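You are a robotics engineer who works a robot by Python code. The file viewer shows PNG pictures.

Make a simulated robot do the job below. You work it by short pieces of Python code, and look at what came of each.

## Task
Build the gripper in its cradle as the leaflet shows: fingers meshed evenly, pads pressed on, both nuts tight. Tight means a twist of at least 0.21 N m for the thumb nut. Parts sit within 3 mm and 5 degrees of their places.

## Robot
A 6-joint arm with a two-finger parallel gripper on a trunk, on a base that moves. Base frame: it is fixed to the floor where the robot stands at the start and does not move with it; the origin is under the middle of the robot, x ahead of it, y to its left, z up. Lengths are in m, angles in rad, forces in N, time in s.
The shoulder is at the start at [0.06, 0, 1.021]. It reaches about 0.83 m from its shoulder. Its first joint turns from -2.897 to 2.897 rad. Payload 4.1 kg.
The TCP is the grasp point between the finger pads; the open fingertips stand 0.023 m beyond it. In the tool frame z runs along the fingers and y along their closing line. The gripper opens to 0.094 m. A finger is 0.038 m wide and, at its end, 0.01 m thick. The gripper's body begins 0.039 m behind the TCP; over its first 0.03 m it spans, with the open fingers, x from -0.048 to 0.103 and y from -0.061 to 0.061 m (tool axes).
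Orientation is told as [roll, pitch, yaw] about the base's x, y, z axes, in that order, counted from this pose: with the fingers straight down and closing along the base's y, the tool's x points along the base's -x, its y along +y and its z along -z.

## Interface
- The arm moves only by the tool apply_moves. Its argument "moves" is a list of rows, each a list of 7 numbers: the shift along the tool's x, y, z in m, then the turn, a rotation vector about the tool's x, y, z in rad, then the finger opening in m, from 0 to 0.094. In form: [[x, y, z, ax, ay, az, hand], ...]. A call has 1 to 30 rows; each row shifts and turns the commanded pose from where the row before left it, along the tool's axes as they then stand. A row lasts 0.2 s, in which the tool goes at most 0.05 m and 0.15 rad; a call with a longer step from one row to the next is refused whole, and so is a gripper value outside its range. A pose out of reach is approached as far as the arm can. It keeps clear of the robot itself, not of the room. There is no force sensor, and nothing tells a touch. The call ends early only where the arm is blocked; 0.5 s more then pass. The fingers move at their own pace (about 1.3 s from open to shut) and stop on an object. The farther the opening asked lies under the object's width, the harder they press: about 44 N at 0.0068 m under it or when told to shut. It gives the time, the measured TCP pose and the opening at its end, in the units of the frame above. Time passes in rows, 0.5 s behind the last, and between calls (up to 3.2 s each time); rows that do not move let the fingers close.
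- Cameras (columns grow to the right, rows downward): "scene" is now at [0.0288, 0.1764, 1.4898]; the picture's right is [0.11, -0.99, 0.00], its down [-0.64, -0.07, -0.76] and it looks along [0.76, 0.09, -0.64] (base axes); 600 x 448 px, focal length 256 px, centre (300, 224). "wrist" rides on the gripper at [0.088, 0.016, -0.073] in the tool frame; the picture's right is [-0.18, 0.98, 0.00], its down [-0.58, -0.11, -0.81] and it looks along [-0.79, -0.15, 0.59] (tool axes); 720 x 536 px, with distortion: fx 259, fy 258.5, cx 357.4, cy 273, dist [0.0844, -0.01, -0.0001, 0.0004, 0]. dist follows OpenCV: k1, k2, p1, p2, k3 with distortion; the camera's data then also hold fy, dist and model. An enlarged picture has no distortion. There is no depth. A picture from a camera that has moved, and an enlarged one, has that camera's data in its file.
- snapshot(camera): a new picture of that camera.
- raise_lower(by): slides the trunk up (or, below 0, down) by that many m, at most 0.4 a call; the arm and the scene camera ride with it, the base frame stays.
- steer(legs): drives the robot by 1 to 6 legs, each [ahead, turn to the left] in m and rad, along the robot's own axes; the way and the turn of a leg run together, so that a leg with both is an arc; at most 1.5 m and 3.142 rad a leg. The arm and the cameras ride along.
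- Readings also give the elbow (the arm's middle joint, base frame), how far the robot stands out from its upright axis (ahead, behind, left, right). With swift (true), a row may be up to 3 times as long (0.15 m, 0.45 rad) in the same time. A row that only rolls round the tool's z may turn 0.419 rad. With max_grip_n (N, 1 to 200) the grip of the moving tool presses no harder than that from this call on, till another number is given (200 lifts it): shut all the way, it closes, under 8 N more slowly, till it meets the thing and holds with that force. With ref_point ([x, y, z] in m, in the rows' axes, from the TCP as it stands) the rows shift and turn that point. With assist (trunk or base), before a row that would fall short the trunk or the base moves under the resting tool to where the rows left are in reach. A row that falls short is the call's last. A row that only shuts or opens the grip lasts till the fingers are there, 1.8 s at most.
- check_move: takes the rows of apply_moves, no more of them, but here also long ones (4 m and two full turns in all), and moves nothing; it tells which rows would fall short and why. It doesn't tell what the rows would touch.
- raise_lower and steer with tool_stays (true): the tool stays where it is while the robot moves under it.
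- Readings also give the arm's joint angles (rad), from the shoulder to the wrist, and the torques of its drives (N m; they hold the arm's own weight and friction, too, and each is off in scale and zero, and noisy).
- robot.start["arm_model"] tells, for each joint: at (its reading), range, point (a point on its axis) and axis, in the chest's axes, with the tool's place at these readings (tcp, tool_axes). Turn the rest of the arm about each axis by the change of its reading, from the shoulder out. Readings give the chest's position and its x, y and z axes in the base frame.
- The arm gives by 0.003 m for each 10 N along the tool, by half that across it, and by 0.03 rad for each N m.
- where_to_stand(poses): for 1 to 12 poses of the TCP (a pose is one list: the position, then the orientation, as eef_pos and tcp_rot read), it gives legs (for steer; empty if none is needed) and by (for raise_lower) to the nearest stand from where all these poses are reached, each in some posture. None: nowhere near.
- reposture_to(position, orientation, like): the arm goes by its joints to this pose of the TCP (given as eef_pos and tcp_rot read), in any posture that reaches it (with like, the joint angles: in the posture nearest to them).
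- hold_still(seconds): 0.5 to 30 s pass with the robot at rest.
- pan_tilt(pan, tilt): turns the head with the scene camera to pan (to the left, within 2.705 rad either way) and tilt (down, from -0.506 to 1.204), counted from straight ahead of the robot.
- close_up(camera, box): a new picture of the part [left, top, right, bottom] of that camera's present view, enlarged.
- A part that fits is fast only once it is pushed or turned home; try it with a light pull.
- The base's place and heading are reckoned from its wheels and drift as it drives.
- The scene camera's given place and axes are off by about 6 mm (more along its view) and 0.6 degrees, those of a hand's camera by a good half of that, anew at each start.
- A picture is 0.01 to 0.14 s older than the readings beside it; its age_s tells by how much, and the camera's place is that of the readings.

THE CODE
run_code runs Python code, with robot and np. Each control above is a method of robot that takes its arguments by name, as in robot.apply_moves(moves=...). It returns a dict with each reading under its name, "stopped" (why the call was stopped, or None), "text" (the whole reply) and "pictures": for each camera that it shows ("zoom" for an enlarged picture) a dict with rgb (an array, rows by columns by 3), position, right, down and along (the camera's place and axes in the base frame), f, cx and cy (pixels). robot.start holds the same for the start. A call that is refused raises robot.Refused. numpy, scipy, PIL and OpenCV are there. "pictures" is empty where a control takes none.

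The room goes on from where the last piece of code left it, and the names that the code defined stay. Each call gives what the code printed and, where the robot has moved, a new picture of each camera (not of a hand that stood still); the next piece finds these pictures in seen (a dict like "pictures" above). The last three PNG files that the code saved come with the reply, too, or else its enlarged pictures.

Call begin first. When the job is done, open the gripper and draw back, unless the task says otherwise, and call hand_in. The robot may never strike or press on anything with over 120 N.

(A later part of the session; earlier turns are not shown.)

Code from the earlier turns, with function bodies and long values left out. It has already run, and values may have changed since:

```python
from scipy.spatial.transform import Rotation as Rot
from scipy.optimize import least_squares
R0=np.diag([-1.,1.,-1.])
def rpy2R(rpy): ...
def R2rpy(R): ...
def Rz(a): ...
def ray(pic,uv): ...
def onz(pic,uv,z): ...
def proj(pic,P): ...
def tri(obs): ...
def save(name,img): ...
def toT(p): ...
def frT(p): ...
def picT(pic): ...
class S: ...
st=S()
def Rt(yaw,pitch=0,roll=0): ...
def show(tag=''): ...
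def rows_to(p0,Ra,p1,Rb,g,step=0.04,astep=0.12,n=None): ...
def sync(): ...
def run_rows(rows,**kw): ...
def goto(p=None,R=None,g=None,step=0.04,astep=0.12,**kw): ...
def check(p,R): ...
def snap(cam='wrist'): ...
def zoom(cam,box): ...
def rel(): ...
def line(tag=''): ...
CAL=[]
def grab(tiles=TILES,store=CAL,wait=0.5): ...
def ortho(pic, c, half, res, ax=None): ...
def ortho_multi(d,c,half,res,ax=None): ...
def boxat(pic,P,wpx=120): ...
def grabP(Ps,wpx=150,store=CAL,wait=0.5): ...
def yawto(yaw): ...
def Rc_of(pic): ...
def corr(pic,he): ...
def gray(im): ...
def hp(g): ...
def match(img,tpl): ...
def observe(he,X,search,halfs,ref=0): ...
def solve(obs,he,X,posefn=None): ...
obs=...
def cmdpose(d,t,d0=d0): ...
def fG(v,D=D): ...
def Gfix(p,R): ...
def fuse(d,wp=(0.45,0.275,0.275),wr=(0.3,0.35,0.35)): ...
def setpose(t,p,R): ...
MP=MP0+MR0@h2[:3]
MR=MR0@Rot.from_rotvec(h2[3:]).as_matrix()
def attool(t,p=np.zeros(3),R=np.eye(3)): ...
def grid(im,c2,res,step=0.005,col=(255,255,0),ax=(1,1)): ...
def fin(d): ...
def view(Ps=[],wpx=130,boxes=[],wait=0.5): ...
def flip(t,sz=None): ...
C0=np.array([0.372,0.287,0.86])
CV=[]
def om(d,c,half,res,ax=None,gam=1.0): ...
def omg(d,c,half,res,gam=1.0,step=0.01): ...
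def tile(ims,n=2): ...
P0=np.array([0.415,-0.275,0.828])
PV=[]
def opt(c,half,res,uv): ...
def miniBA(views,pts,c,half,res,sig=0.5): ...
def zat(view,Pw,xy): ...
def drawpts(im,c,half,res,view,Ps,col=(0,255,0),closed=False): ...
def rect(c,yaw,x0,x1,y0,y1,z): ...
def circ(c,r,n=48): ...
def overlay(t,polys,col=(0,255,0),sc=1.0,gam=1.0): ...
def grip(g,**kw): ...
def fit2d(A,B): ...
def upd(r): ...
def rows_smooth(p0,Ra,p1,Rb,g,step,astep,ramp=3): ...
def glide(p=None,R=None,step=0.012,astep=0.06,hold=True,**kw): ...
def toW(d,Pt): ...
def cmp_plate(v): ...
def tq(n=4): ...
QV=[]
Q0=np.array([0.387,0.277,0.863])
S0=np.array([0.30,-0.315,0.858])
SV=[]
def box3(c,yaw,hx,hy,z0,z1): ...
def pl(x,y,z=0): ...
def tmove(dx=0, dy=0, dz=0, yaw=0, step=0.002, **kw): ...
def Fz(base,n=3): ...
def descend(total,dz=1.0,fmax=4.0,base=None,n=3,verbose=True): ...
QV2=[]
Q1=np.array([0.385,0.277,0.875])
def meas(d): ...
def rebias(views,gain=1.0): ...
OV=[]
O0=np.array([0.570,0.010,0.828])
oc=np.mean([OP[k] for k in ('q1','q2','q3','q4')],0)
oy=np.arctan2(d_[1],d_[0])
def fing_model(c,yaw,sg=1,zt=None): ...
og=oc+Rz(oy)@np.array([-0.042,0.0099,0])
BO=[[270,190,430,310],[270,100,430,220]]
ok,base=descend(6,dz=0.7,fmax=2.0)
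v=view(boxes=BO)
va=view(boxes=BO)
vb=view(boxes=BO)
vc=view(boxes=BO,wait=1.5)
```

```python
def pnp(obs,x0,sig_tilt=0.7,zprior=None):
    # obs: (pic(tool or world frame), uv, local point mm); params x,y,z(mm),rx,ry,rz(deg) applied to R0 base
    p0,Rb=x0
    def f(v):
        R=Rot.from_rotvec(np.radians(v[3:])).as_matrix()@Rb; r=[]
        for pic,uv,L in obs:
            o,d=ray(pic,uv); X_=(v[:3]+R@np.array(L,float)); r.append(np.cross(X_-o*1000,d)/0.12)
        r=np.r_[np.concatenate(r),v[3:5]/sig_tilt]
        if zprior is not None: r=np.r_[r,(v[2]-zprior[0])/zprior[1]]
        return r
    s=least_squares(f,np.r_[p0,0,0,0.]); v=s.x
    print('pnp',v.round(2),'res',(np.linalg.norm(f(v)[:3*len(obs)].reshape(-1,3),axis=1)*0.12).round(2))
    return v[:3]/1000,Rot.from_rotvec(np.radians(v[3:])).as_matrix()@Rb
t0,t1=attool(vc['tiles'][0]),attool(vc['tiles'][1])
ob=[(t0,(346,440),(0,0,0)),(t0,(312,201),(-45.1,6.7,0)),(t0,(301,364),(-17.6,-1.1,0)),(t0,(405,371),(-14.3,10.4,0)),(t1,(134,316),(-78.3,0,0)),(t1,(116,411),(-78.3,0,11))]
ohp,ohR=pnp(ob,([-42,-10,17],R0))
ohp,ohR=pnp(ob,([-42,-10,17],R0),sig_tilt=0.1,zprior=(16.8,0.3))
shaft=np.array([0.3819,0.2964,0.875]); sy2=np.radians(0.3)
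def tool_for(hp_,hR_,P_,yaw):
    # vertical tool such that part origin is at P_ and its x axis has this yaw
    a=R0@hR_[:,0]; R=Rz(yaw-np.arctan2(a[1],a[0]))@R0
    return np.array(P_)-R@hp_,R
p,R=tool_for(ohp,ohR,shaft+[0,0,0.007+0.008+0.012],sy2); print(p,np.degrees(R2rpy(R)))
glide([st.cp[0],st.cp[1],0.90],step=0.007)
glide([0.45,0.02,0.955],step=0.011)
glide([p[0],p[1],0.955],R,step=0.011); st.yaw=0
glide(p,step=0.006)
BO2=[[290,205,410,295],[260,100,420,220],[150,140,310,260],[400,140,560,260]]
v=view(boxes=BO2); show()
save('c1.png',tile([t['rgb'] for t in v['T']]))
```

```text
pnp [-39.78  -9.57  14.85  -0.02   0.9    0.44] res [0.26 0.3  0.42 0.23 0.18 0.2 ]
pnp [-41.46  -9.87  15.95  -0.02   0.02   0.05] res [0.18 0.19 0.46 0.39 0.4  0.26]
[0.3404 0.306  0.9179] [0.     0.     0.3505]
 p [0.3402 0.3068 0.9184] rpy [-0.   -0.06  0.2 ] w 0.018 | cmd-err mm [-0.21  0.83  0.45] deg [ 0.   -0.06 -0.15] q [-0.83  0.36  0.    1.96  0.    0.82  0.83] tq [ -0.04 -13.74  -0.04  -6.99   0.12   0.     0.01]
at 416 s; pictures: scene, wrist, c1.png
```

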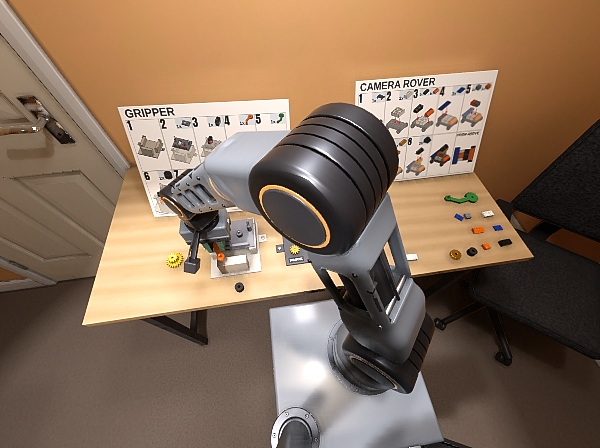

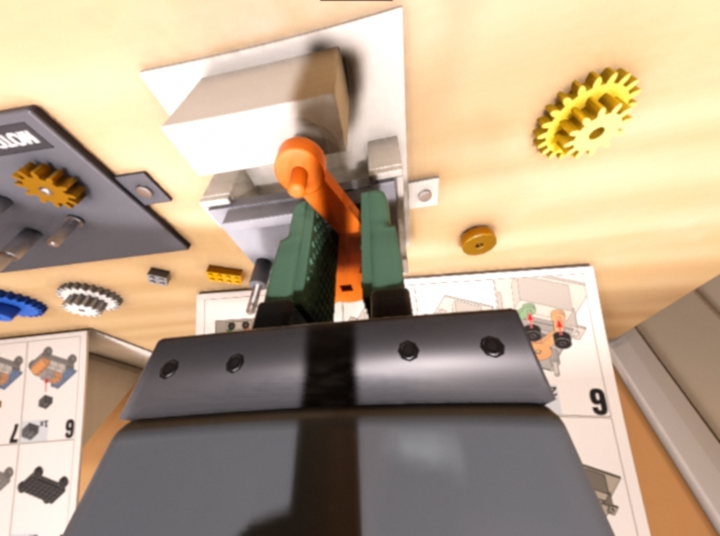

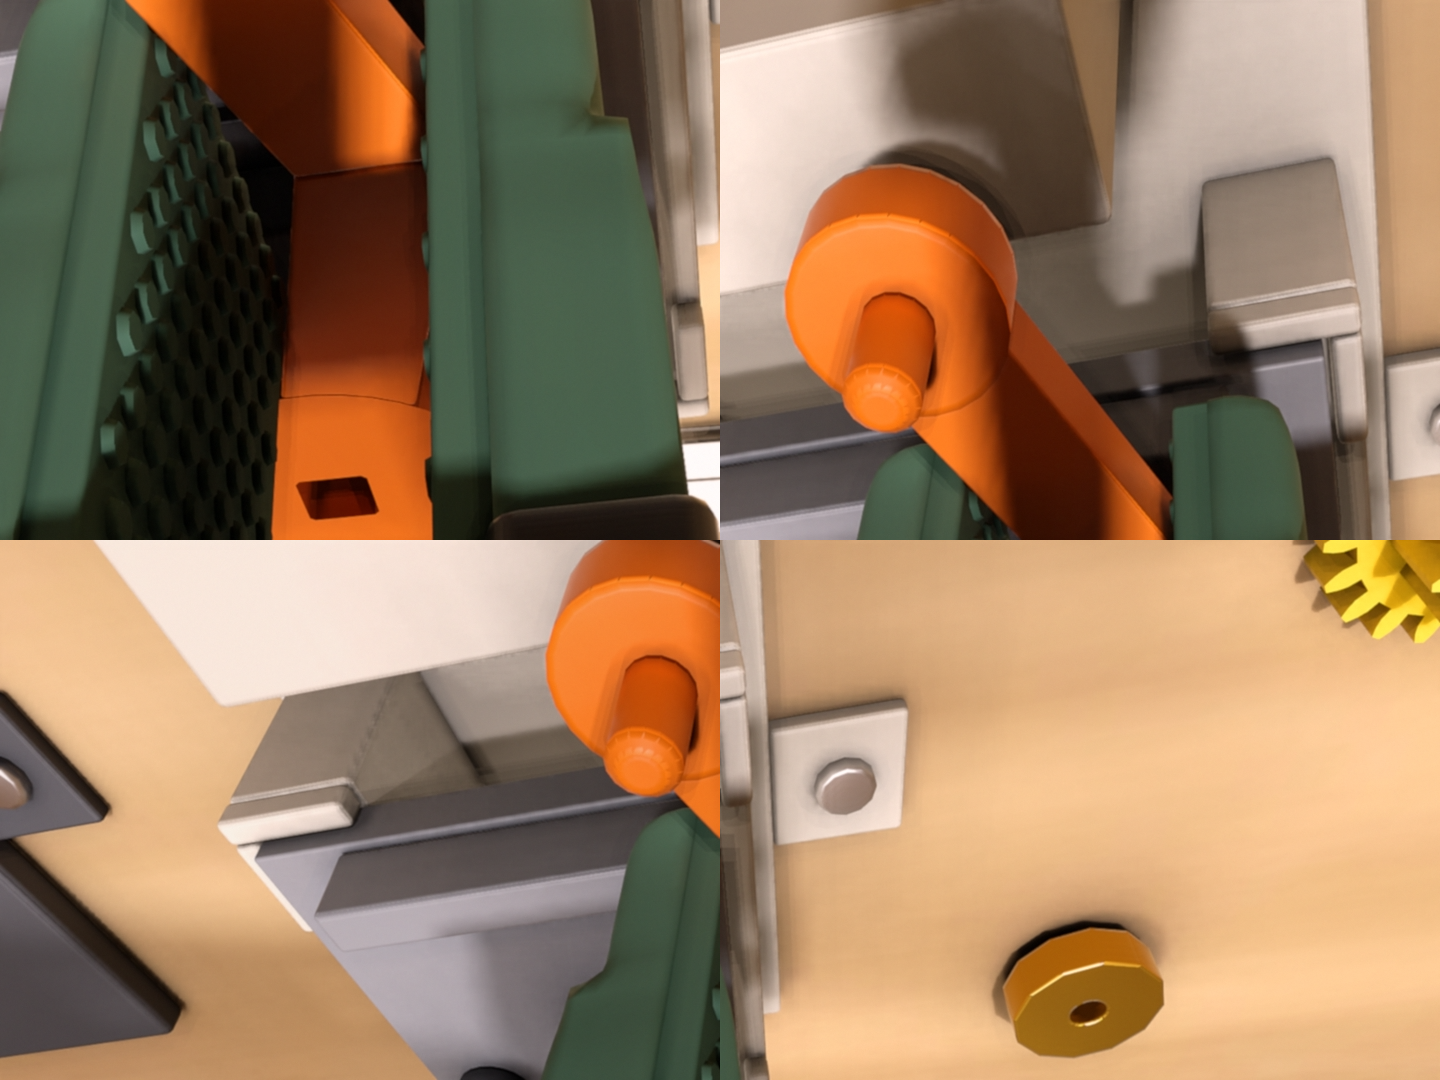

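```python
print('vb',vb['fp'],(vb['fR'].T@(oc-vb['fp'])*1000).round(2))
zt=v['fp'][2]-0.8628; print('plate z in tool',zt)
def plate_in_tool(v,Cobs,Dobs,zs):
    for zz in zs:
        Cc=onz(attool(v['tiles'][Cobs[0]]),Cobs[1],zz); Dd=onz(attool(v['tiles'][Dobs[0]]),Dobs[1],zz)
        ey=(Cc-Dd); wdt=np.linalg.norm(ey); ey/=wdt; ex=np.cross(ey,[0,0,-1.]); c=(Cc+Dd)/2+ex*0.0446
        f=lambda x,y:((c+ex*x/1000+ey*y/1000)*1000).round(2)
        print('z',round(zz*1000,1),'width',round(wdt*1000,2),'yaw',np.degrees(np.arctan2(ex[1],-ex[0])).round(2),'shaft',f(-5.6,20.1),'pin',f(-5.4,-20.1))
plate_in_tool(v,(1,(602,345)),(2,(255,318)),[zt-0.001,zt,zt+0.001])
for zz in (0.016,0.0165,0.017): print(onz(attool(v['tiles'][0]),(337,498),zz)*1000)
print('shaft by world',(v['fR'].T@(np.array([0.3813,0.2967,0.875])-v['fp'])*1000).round(2))
```

```text
vb [0.5544 0.0071 0.8434] [-41.94  -9.83  16.82]
plate z in tool 0.055487964460258055
z 54.5 width 110.83 yaw 1.1 shaft [-38.32  -9.77  54.49] pin [-39.28 -49.96  54.49]
z 55.5 width 111.73 yaw 1.1 shaft [-39.02 -10.18  55.49] pin [-39.99 -50.37  55.49]
z 56.5 width 112.63 yaw 1.1 shaft [-39.73 -10.6   56.49] pin [-40.7  -50.79  56.49]
[-41.7238 -10.2354  16.    ]
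[-42.4849 -10.4171  16.5   ]
[-43.246  -10.5988  17.    ]
shaft by world [-40.81 -10.02  43.3 ]
at 416 s; pictures: none, as the robot has not moved
```

```python
import copy
SETS=[]
def addset(views,pts,c,half,res,tag):
    ob=[]
    for nm,l in pts.items():
        for i,uv in enumerate(l):
            if uv is None: continue
            W=views[i]['W']; d=opt(c,half,res,uv)-W['position']; d=Rc_of(W).T@d; ob.append((tag+nm,i,d/np.linalg.norm(d)))
    SETS.append((views,ob))
addset(PV,dict(A=[(417,53),(423,58),(419,56),None],B=[(53,408),(57,410),None,(57,408)],C=[(335,697),(339,698),(337,697),(338,699)],D=[(697,343),(706,348),(700,345),(703,344)],
h1=[(265,324),(269,328),(268,327),(268,327)],h2=[(197,390),(201,393),(200,392),(200,392)],h3=[(326,521),(331,526),(329,525),(329,526)],h4=[(394,457),(400,461),(397,459),(397,460)],
sL=[(172,401),(27,493),(272,557),(146,649)],sR=[None,(418,113),None,(533,273)],pin=[(475,270),(419,311),(519,335),(467,375)],oL=[(186,457),(128,498),(229,524),(178,564)]),P0,(0.09,0.085),0.00022,'P')
addset(CV,dict(RLo=[(178,96),(180,100),None,None],RLi=[(260,95),(261,99),None,None],RRo=[(724,91),None,None,(727,93)],RRi=[(643,91),(647,96),None,(646,93)],
FLo=[None,(183,542),(183,538),None],FLi=[None,(265,541),(265,538),(262,537)],FRo=[(727,534),None,(731,534),(730,534)],FRi=[(646,535),None,(649,535),(647,535)],
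bl=[None,(1081-819,660),(272,1469-773),(1129-819,1452-773)],br=[None,None,(624,1465-773),(1483-819,1447-773)]),C0,(0.09,0.085),0.00022,'C')
addset(QV,dict(h2=[(234,207),(233,207),(231,202)],h1=[(359,206),(358,206),(355,200)],h4=[(360,447),(360,450),(358,443)],h3=[(236,448),(236,451),(234,444)],
A=[(743,85),(743,88),(742,81)],B=[None,(82,95),(79,89)],C=[(88,615),(87,621),(84,614)],sL=[(222,340),(101,121),None],pin=[(622,404),(573,319),(489,364)],
oL=[(173,322),(123,233),(30,281)],oR=[(806,316),(756,226),(669,273)],boss=[(586,395),(556,345),(508,371)]),Q0,(0.07,0.06),0.00017,'Q')
addset(SV,dict(a=[(168,288),(164,286),(163,295),(158,279)],b=[(446,230),(446,230),(443,235),(435,220)],c=[(476,369),(473,367),(471,370),(466,357)],d=[(198,427),(193,426),(191,428),(185,414)],
fa=[(123,336),(92,293),(135,269),(154,305)],fb=[(481,262),(452,218),(493,194),(513,231)],fc=[(508,393),(479,350),(520,325),(541,362)],fd=[(151,467),(118,424),(162,399),(181,437)],
nut=[(365,708),(295,599),(404,535),(462,646)],pad=[(680,694),(612,589),(717,526),None]),S0,(0.05,0.05),0.00014,'S')
old=[]
for d in QV2:
    e=dict(d); e['cp']=d['cp']-np.array([-1.83,1.22,-2.66])/1000; e['cR']=Rot.from_rotvec(-np.radians([0.05,0.03,0.18])).as_matrix()@d['cR']; old.append(fin(e))
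addset(old,dict(rl=[(200,101),(199,100),(195,102)],rr=[(347,100),(351,101),(347,102)],fl=[(202,403),(200,404),(196,409)],fr=[(349,404),(351,403),(348,409)],
sh=[(299,339),(278,297),(234,325)],pin=[(629,335),(607,288),(557,319)],boss=[(585,325),(586,325),(582,330)]),Q1,(0.055,0.04),0.00013,'R'); SETS[-1]=(QV2,SETS[-1][1])
addset(OV,dict(q1=[(196,213),(196,210),(187,210)],q2=[(241,239),None,(233,236)],q3=[(215,285),(215,283),(206,282)],q4=[(169,259),(169,255),(160,256)],
ei=[(480,462),(481,459),(472,458)],eo=[(434,546),(436,543),(426,543)],tip=[(726,540),(726,538),(718,537)],pin=[(752,520),(721,514),(781,536)],
t1=[(136,98),(136,95),(127,94)],t4=[(286,105),(286,101),(277,100)],t7=[(369,230),(369,227),(361,225)],ji=[(326,307),(326,305),(318,303)],jo=[(262,372),(261,369),(253,368)]),O0,(0.055,0.045),0.00013,'O')
ob=[]
for i,k,t,uv,sc_ in obs:
    o,d=ray(t,uv); ob.append(('L%d'%k,i,Rc_of(t).T@d))
SETS.append((CAL,ob))
def globalBA():
    poses=[];O=[];names={}
    for views,ob in SETS:
        db=np.mean([meas(d)[0]-d['cp'] for d in views],0); dr=np.mean([Rot.from_matrix(meas(d)[1]@d['cR'].T).as_rotvec() for d in views],0)
        n0=len(poses)
        for d in views:
            e=dict(d); e['cp']=d['cp']+db; e['cR']=Rot.from_rotvec(dr*0.5).as_matrix()@d['cR']; poses.append(fuse(e))
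        for nm,i,dc in ob: O.append((names.setdefault(nm,len(names)),n0+i,dc))
    K=np.array([o[0] for o in O]);I=np.array([o[1] for o in O]);Dc=np.array([o[2] for o in O]);Pp=np.array([p for p,R in poses]);PR=np.array([R for p,R in poses]);n=len(poses)
    def rays(v):
        mp=MP+v[:3]/1000; mr=Rot.from_rotvec(np.radians(v[3:6])).as_matrix()@MR; off=v[6:6+6*n].reshape(n,6)
        R=Rot.from_rotvec(np.radians(off[:,3:])).as_matrix()@PR; o=(Pp+off[:,:3]/1000+R@mp)[I]; d=np.einsum('nij,nj->ni',R[I],Dc@mr.T); return o,d,off
    o,d,_=rays(np.zeros(6+6*n)); X0=[]
    for k in range(len(names)):
        A=sum(np.eye(3)-np.outer(x,x) for x in d[K==k]); b=sum((np.eye(3)-np.outer(x,x))@y for x,y in zip(d[K==k],o[K==k])); X0.append(np.linalg.solve(A,b)*1000)
    def f(v):
        o,d,off=rays(v); X=v[6+6*n:].reshape(-1,3)
        return np.r_[np.cross(X[K]-o*1000,d).ravel()/0.1,(off/[0.4,0.4,0.4,0.09,0.09,0.12]).ravel(),v[:3]/3,v[3:6]/0.5]
    s=least_squares(f,np.r_[np.zeros(6+6*n),np.ravel(X0)],loss='soft_l1',f_scale=1.5)
    cov=np.linalg.inv(s.jac.T@s.jac)
    print('dMP',s.x[:3].round(2),'dR',s.x[3:6].round(3),'sd',np.sqrt(np.diag(cov)[:6]).round(3))
    print('pose offs rms',np.sqrt((s.x[6:6+6*n].reshape(n,6)**2).mean(0)).round(2))
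    return s.x[:6],dict(zip(names,s.x[6+6*n:].reshape(-1,3)))
dm,GX=globalBA()
for k in ('Qpin','Rpin','Rsh','QA','QB','QC','QsL','QoL','QoR','Rboss','Rrl','Oq1','Oq3','Oei','Otip','PA','PB','PC','PD','Snut','Spad'): print(k,GX[k].round(2))
```

```text
dMP [-1.07  0.04 -0.07] dR [0.031 0.219 0.001] sd [0.455 0.358 0.801 0.039 0.053 0.189]
pose offs rms [0.27 0.24 0.25 0.03 0.02 0.04]
Qpin [382.21 256.87 883.66]
Rpin [381.67 256.95 883.39]
Rsh [381.03 296.87 882.35]
QA [432.63 221.41 862.88]
QB [431.08 333.15 863.16]
QC [342.55 332.38 863.01]
QsL [394.31 323.8  906.63]
QoL [394.37 323.84 884.58]
QoR [395.51 230.08 884.34]
Rboss [381.59 256.75 875.11]
Rrl [410.63 306.5  874.91]
Oq1 [588.45  39.9  827.37]
Oq3 [579.03  37.42 827.37]
Oei [556.07   2.78 827.38]
Otip [545.81 -29.24 827.49]
PA [ 487.22 -277.85  827.31]
PB [ 409.66 -197.81  827.27]
PC [ 346.33 -259.67  827.45]
PD [ 423.75 -339.84  826.69]
Snut [ 258.01 -319.13  832.6 ]
Spad [ 260.03 -369.52  833.44]
at 416 s; pictures: none, as the robot has not moved
```

```python
MP=MP+dm[:3]/1000; MR=Rot.from_rotvec(np.radians(dm[3:6])).as_matrix()@MR
tmove(2.0,0,-9,0.1,step=0.003)
v=view(boxes=BO2); show()
ok,base=descend(9,dz=1,fmax=2.5)
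v2_=view(boxes=BO2); show()
save('c1.png',tile([t['rgb'] for x in (v,v2_) for t in x['T'][:3]],3))
```

```text
p [0.3386 0.3071 0.9087] rpy [-0.   -0.06  0.2 ] w 0.018 | cmd-err mm [ 0.25  1.06 -0.25] deg [ 0.   -0.06 -0.25] q [-0.84  0.38  0.    1.97  0.    0.79  0.83] tq [ -0.16 -13.89  -0.45  -6.86   0.16  -0.05  -0.02]
z 0.9079 F -0.4 [0.1 0.2 0.8] [ 0.   -0.06 -0.25] [ -0.26 -14.1   -0.35  -6.82   0.13  -0.05   0.02]
z 0.9069 F 0.2 [ 3.   0.  -0.1] [ 0.   -0.06 -0.25] [ -0.3  -13.84  -0.61  -6.64   0.19  -0.03  -0.02]
z 0.9059 F 1.5 [2.7 0.1 0.4] [ 0.   -0.23 -0.31] [  0.15 -13.33  -0.35  -6.37   0.14  -0.13  -0.03]
z 0.9049 F -0.2 [0.7 0.  0.6] [-0.    0.06 -0.42] [ -0.12 -14.01  -0.49  -6.78   0.19  -0.08  -0.02]
z 0.9039 F -0.7 [ 1.1  0.8 -0.1] [-0.    0.06 -0.42] [ -0.26 -14.22  -0.28  -6.81   0.17  -0.     0.  ]
z 0.9029 F -0.6 [ 1.2  1.4 -0.4] [-0.    0.06 -0.42] [ -0.24 -14.17  -0.29  -6.65   0.16  -0.04  -0.03]
z 0.9019 F -0.5 [ 2.2 -0.3 -1.1] [-0.    0.06 -0.42] [  0.03 -14.15  -0.48  -6.92   0.12  -0.12  -0.02]
z 0.9009 F 0.0 [ 0.4 -1.1  0.2] [-0.    0.06 -0.42] [ -0.18 -13.94  -0.36  -6.62   0.14  -0.01   0.02]
z 0.8999 F -0.7 [-0.1  0.8  0.3] [-0.    0.06 -0.42] [ -0.1  -14.21  -0.48  -6.53   0.18  -0.06  -0.02]
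 p [0.3383 0.3068 0.9002] rpy [0.   0.06 0.03] w 0.018 | cmd-err mm [-0.09  0.77  0.25] deg [-0.    0.06 -0.42] q [-0.84  0.4   0.    1.98  0.    0.76  0.83] tq [ -0.01 -13.99  -0.54  -6.66   0.14  -0.03  -0.04]
at 438 s; pictures: scene, wrist
```

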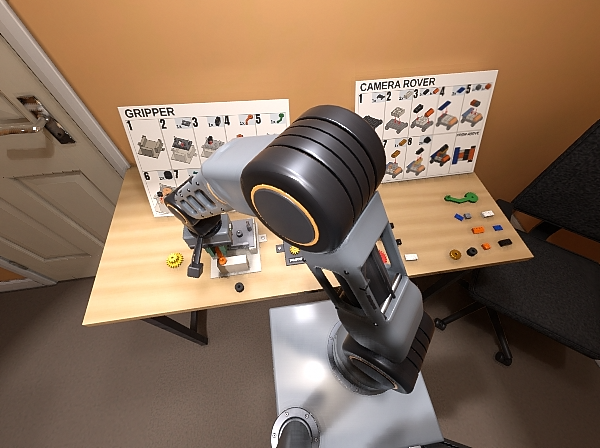

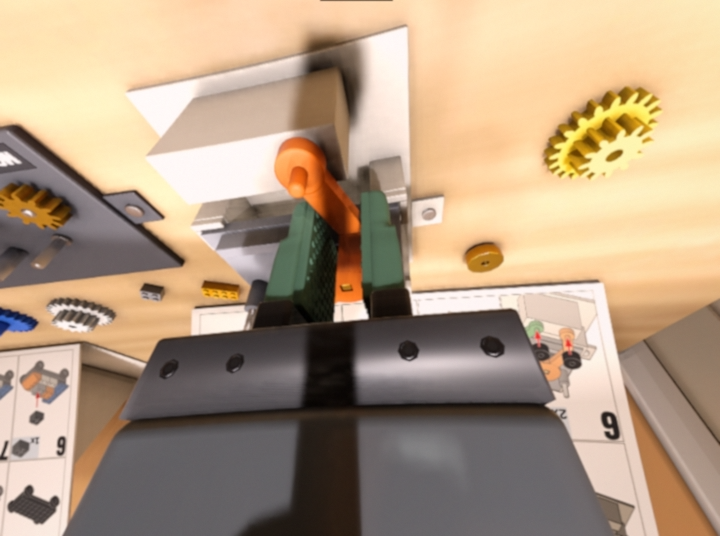

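```python
ok,_=descend(4,dz=0.7,fmax=3.5,base=base)
v=view(boxes=BO2[:2]); show()
save('c1.png',tile([t['rgb'] for t in v['T']]))
```

```text
z 0.8992 F 2.1 [-0.1  0.8  0.9] [-0.    0.06 -0.42] [ -0.31 -13.07  -0.36  -6.     0.18  -0.17   0.  ]
z 0.8985 F 5.0 [-0.1  0.9  1.6] [-0.    0.06 -0.42] [ -0.31 -11.87  -0.46  -5.53   0.23  -0.16  -0.  ]
 p [0.3383 0.3069 0.9001] rpy [0.   0.06 0.03] w 0.018 | cmd-err mm [-0.05  0.86  1.55] deg [-0.    0.06 -0.42] q [-0.84  0.4   0.    1.98  0.    0.77  0.83] tq [ -0.37 -11.66  -0.49  -5.28   0.17  -0.17   0.03]
at 442 s; pictures: scene, wrist, c1.png
```

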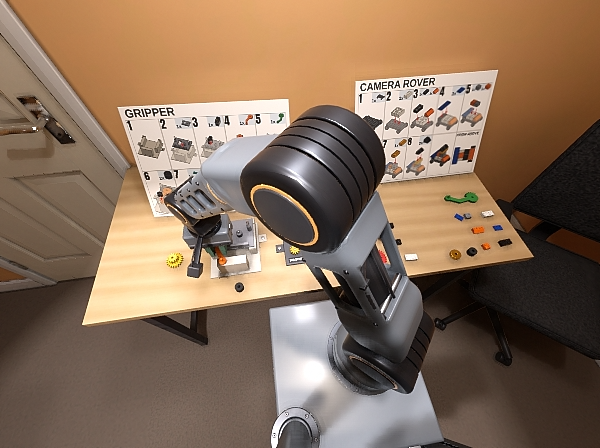

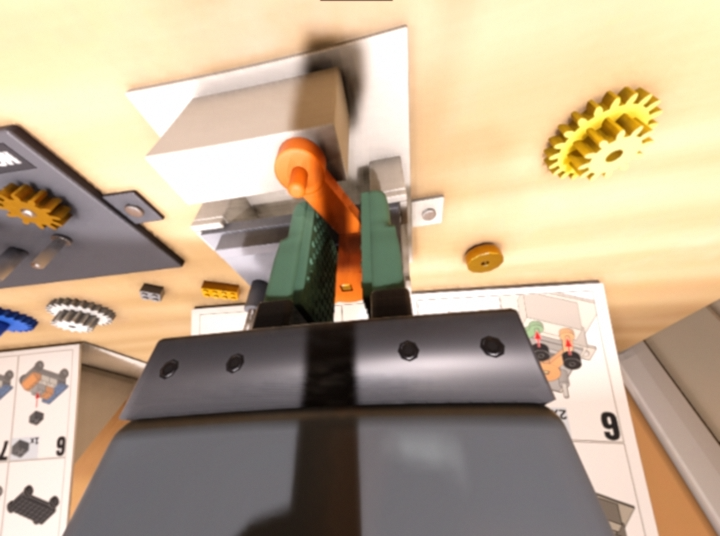

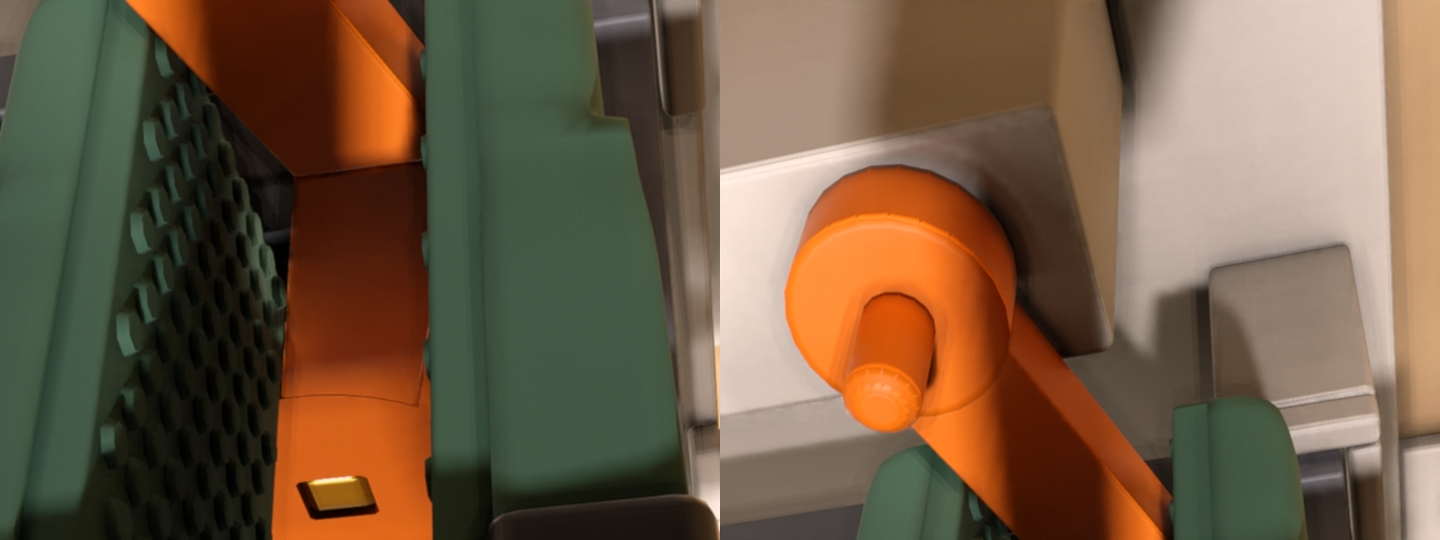

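```python
glide(st.cp+[0,0,0.0013],step=0.002)
print(grip(0.028))
glide(st.cp+[0,0,0.04],step=0.005,hold=False)
goto([0.36,0.28,0.97],g=0.08)
QV3=[]
Q3=np.array([0.355,0.28,0.883])
for (x,y,z,yaw) in [(0.36,0.277,0.975,0),(0.355,0.285,0.975,90),(0.355,0.27,0.975,175)]:
    yawto(yaw); goto([x,y,z],Rt(yaw))
    QV3.append(view([pl(-5,20,20),pl(-5,-20,12),pl(-70,20,20)],wpx=150))
    print(((QV3[-1]['fp']-st.cp)*1000).round(1))
save('c1.png',tile([omg(d,Q3,(0.055,0.065),0.0002,gam=0.9) for d in QV3],3))
```

```text
0.0282
[ 0.7  0.8 -0.3]
[ 1.2  0.3 -0.3]
[ 0.6  0.2 -0.7]
at 456 s; pictures: scene, wrist, c1.png
```

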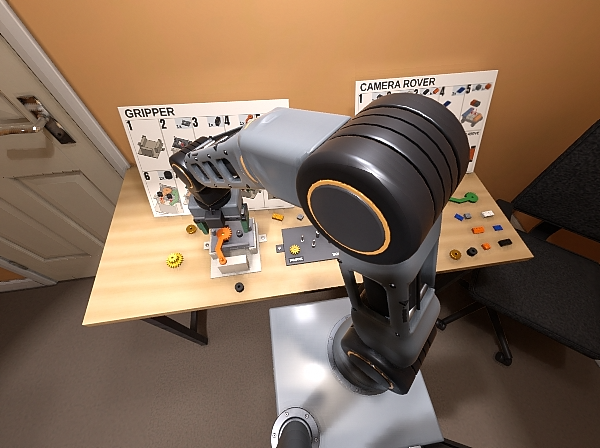

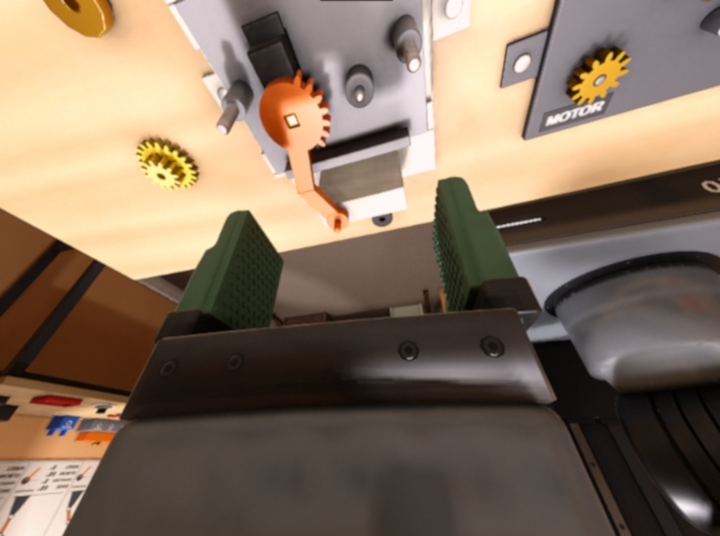

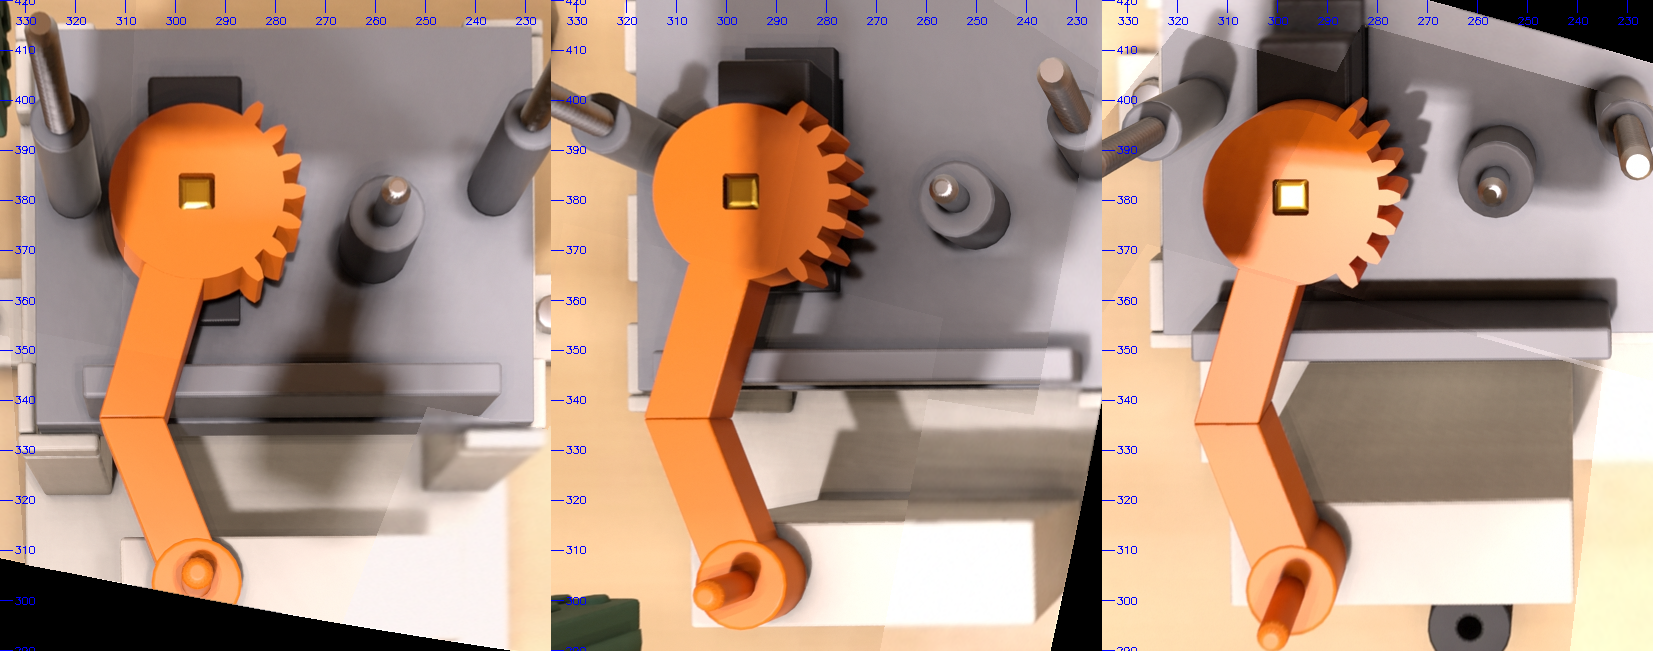

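```python
pts=dict(hub=[(197,191),(190,191),(189,197)],ei=[(163,418),(159,418),(157,423)],eo=[(100,418),(94,418),(93,423)],tip=[(197,583),(190,584),(189,590)],opin=[(198,573),(157,596),(169,637)],
t4=[(306,190),(300,191),(298,196)],pin=[(397,187),(390,187),(391,191)],boss=[(387,213),(408,199),(394,180)])
Q3p=miniBA(QV3,pts,Q3,(0.055,0.065),0.0002)
rebias(QV3,0.7)
yawto(0); goto([0.38,0.0,1.0],Rt(0),g=0.094)
G0=np.array([0.45,-0.425,0.828])
GV=[]
for (x,y,z,yaw) in [(0.44,-0.42,0.93,0),(0.44,-0.42,0.93,-75),(0.445,-0.42,0.93,60)]:
    goto([x,y,z],Rt(yaw),step=0.03); st.yaw=yaw
    GV.append(view([G0+[0,0.035,0],G0+[0,-0.035,0],G0],wpx=140))
    print(((GV[-1]['fp']-st.cp)*1000).round(1))
save('c1.png',tile([omg(d,G0,(0.062,0.04),0.00015,gam=0.7) for d in GV]))
```

```text
view offsets [[0.19, 0.36, 0.14], [-0.14, 0.09, -0.08], [-0.04, -0.6, -0.05]]
hub [381.1 296.  884.5] [0.09, 0.07, 0.02]
ei [336.2 302.6 884.1] [0.13, 0.08, 0.1]
eo [336.2 315.2 884.3] [0.04, 0.07, 0.05]
tip [303.4 296.  884.6] [0.06, 0.05, 0.02]
opin [303.3 296.1 894.7] [0.12, 0.11, 0.19]
t4 [381.3 274.4 884.4] [0.06, 0.06, 0.08]
pin [382.1 256.3 884.2] [0.05, 0.34, 0.21]
boss [381.8 256.1 876.4] [0.16, 0.39, 0.16]
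bias mm [ 1.04  0.54 -0.58] deg [0.08 0.06 0.01]
[-0.4 -0.   0.7]
[-0.5 -0.4  0.5]
[-0.6  0.   0.7]
at 474 s; pictures: scene, wrist, c1.png
```

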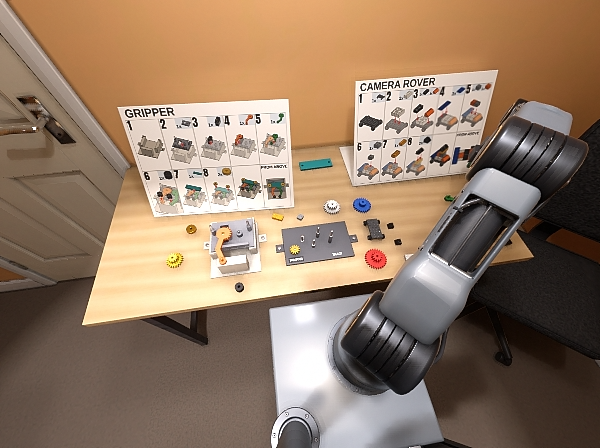

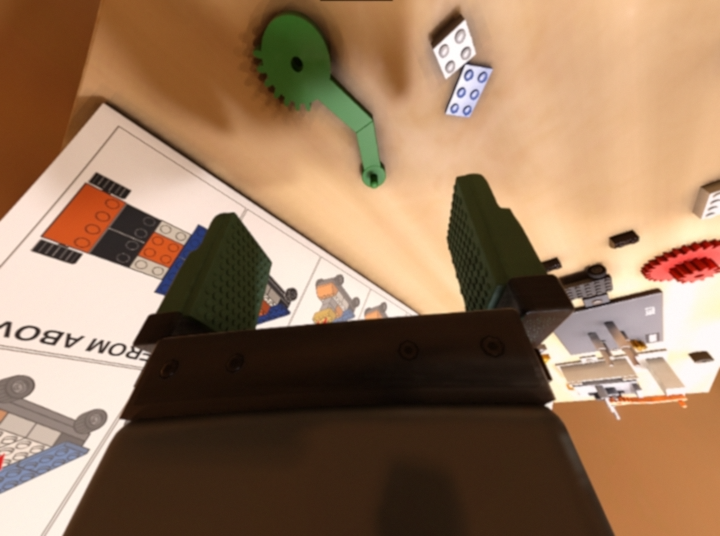

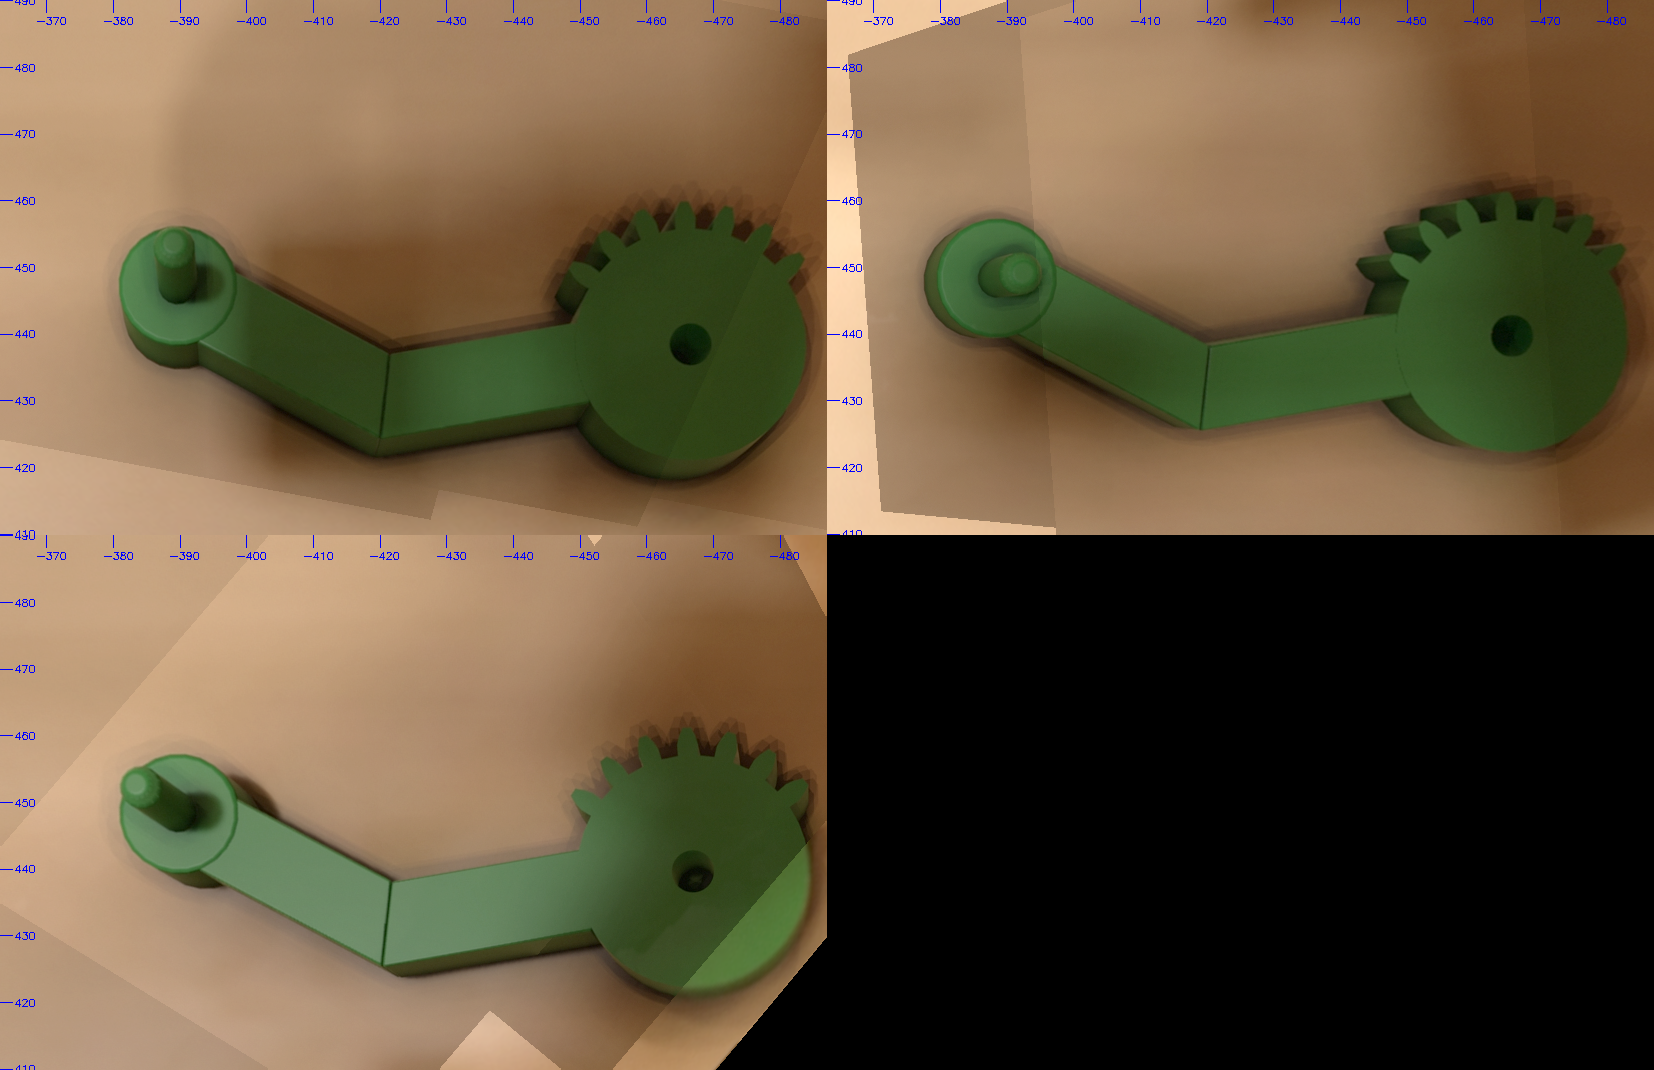

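```python
pts=dict(hub=[(690,344),(685,335),(692,336)],ei=[(389,353),(382,346),(391,347)],eo=[(380,437),(373,429),(382,431)],tip=[(178,286),(170,278),(179,279)],pin=[(174,243),(196,272),(136,247)],
t1=[(570,267),(564,258),(572,259)],t4=[(684,202),(678,193),(687,193)],t7=[(802,256),(796,247),(805,247)])
GP=miniBA(GV,pts,G0,(0.062,0.04),0.00015)
gc=GP['hub'].copy(); d_=gc-GP['tip']; gy=np.arctan2(d_[1],d_[0]); print(gc,np.degrees(gy))
for k,v_ in GP.items():
    l=Rz(-gy)@(v_-gc)*1000; print(k,l.round(1),np.degrees(np.arctan2(l[1],l[0])).round(1),np.hypot(l[0],l[1]).round(1))
gg=gc+Rz(gy)@np.array([-0.042,-0.0099,0]); print(gg)
for yw in (np.degrees(gy),np.degrees(gy)+180):
    print(yw,check([gg[0],gg[1],0.90],Rt(yw)))
for uv in [(255,70),(105,103),(415,312)]: print(onz(GV[2]['W'],uv,0.82))
```

```text
view offsets [[0.28, 0.35, 0.36], [0.01, -0.13, -0.08], [-0.31, -0.17, -0.24]]
hub [ 439.8 -466.9  826.5] [0.1, 0.11, 0.04]
ei [ 438.2 -421.3  826.4] [0.13, 0.05, 0.08]
eo [ 425.6 -420.   826.3] [0.07, 0.04, 0.11]
tip [ 448.5 -389.3  826.3] [0.07, 0.04, 0.04]
pin [ 448.7 -389.3  837.3] [0.07, 0.09, 0.12]
t1 [ 451.4 -448.8  826.4] [0.05, 0.06, 0.03]
t4 [ 461.4 -466.1  826.3] [0.06, 0.03, 0.08]
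t7 [ 453.2 -484.   826.3] [0.07, 0.02, 0.09]
[ 0.4398 -0.4669  0.8265] -96.41812761856923
hub [0. 0. 0.] 0.0 0.0
ei [-45.2  -6.6  -0.2] -171.7 45.7
eo [-45.1 -19.3  -0.2] -156.8 49.1
tip [-78.2  -0.   -0.2] -180.0 78.2
pin [-78.2   0.2  10.8] 179.9 78.2
t1 [-19.4   9.6  -0.1] 153.7 21.6
t4 [-3.2 21.4 -0.2] 98.6 21.6
t7 [15.4 15.2 -0.2] 44.6 21.7
[ 0.4346 -0.4241  0.8265]
-96.41812761856923 every row is in reach
83.58187238143077 every row is in reach
[ 0.462  -0.4793  0.82  ]
[ 0.5451 -0.5252  0.82  ]
[ 0.5424 -0.1693  0.82  ]
at 474 s; pictures: scene, wrist
```

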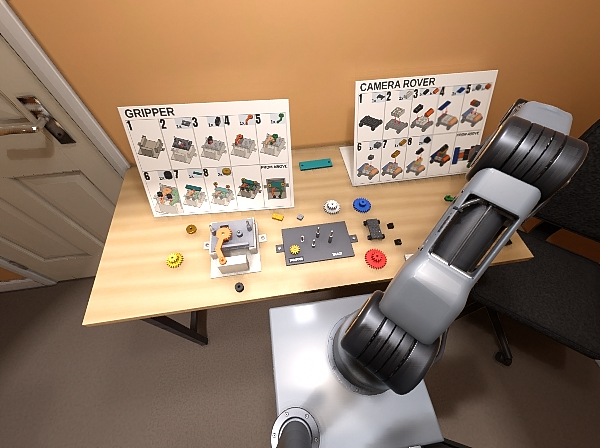

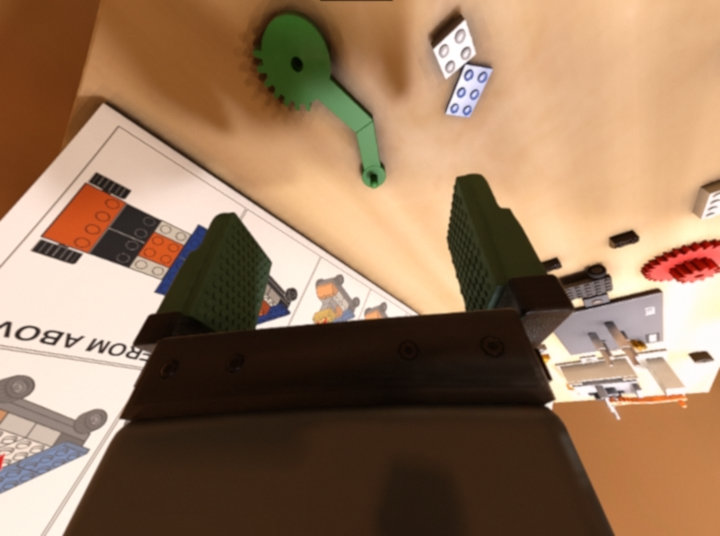

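```python
goto([gg[0],gg[1],0.91],Rt(np.degrees(gy)+180),g=0.031,step=0.02); st.yaw=84
glide([gg[0],gg[1],0.865],step=0.006,hold=False)
BG=[[230,60,430,210],[330,100,570,280]]
v=view(boxes=BG); show()
c_=[0.425,-0.425,0.828]
im=omg(v,c_,(0.07,0.06),0.0002,gam=0.7)
for pol in fing_model(gc,gy,-1): drawpts(im,c_,(0.07,0.06),0.0002,v,pol)
for sg in (1,-1): drawpts(im,c_,(0.07,0.06),0.0002,v,rect(gg,gy,-.019,.019,sg*.0155,sg*.0295,0.828),col=(255,0,255))
save('c1.png',im)
```

```text
p [ 0.4343 -0.4247  0.8658] rpy [ 0.    0.11 83.51] w 0.0309 | cmd-err mm [-0.35 -0.65  0.8 ] deg [-0.11  0.01 -0.08] q [ 0.85  0.87  0.    1.27  0.    1.   -2.3 ] tq [ -0.02 -20.69  -0.34  -7.56   0.08   0.     0.  ]
at 478 s; pictures: scene, wrist, c1.png
```

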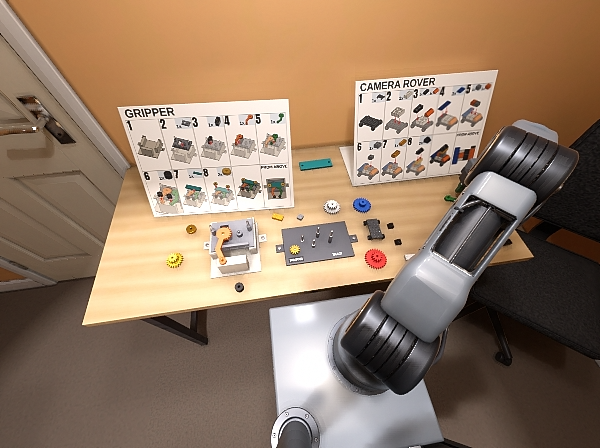

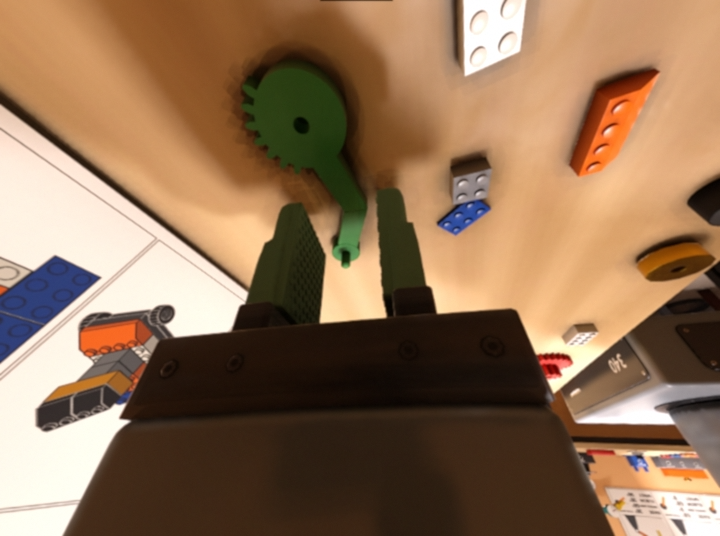

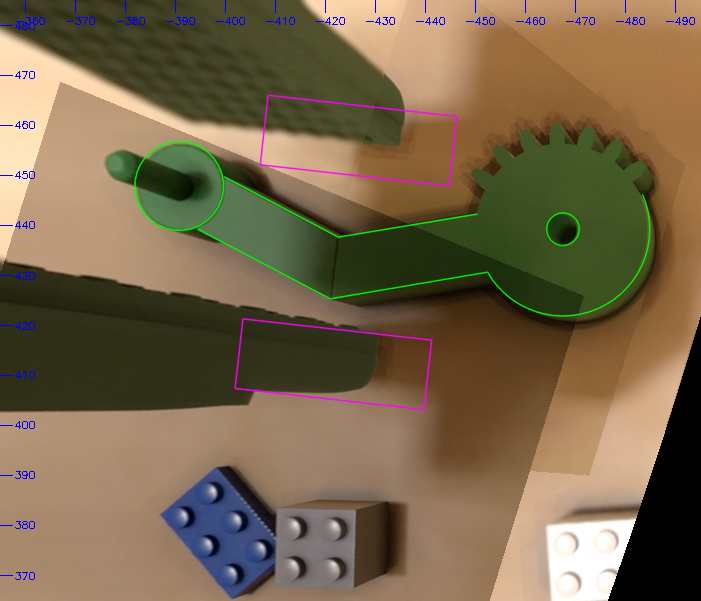

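```python
glide([gg[0],gg[1],0.8455],step=0.004,hold=False)
ok,base=descend(6,dz=0.7,fmax=1.8); print(st.p)
glide(st.cp+[0,0,0.0024],step=0.002,hold=False); print(Fz(base))
BG=[[225,80,385,200],[290,200,410,290]]
va=view(boxes=BG)
print(grip(0.0)); show()
vb=view(boxes=BG)
glide(st.cp+[0,0,0.006],step=0.003); vc=view(boxes=BG,wait=1.5); show()
save('c1.png',tile([overlay(t,fing_model(gc,gy,-1) if x is not vc else [],gam=0.6,col=(255,0,255)) for x in (vb,vc) for t in x['T']]))
```

```text
z 0.8448 F -0.3 [-2.3 -0.5  1.6] [-0.11  0.01 -0.08] [ -0.23 -20.69  -0.46  -7.42   0.13  -0.04  -0.02]
z 0.8441 F 0.2 [-1.3 -0.9  2.8] [-0.11  0.01 -0.08] [ -0.14 -20.45  -0.5   -7.57   0.13  -0.08  -0.01]
z 0.8434 F 0.0 [-1.2 -0.3 -0.3] [-0.11  0.01 -0.08] [ -0.22 -20.52  -0.47  -7.56   0.12  -0.08  -0.01]
z 0.8427 F 0.1 [-1.8  0.2  0.6] [-0.11  0.01 -0.08] [ -0.2  -20.51  -0.51  -7.45   0.12  -0.1   -0.02]
z 0.8420 F 1.7 [-1.9  0.1  0.8] [ 0.    0.   -0.08] [  0.   -19.6   -0.44  -7.07   0.11  -0.08  -0.01]
z 0.8413 F 3.0 [-1.9  0.1  1.5] [ 0.    0.   -0.08] [ -0.13 -18.87  -0.39  -6.73   0.1   -0.04   0.01]
[ 0.4327 -0.424   0.8428]
(np.float64(-0.19439736445502157), array([ -0.11, -20.65,  -0.45,  -7.52,   0.13,  -0.07,  -0.02]))
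0.0179
 p [ 0.4336 -0.4251  0.8441] rpy [ 0.    0.   83.51] w 0.0179 | cmd-err mm [-1.05 -1.01  0.4 ] deg [ 0.    0.   -0.08] q [ 0.85  0.9   0.    1.28  0.    0.96 -2.31] tq [ -0.23 -21.05  -0.47  -7.44   0.11  -0.09   0.01]
 p [ 0.4334 -0.4247  0.8501] rpy [ 0.    0.   83.51] w 0.0179 | cmd-err mm [-1.21 -0.61  0.4 ] deg [ 0.    0.   -0.08] q [ 0.85  0.89  0.    1.28  0.    0.97 -2.31] tq [ -0.22 -20.8   -0.55  -7.52   0.13   0.     0.  ]
at 499 s; pictures: scene, wrist, c1.png
```

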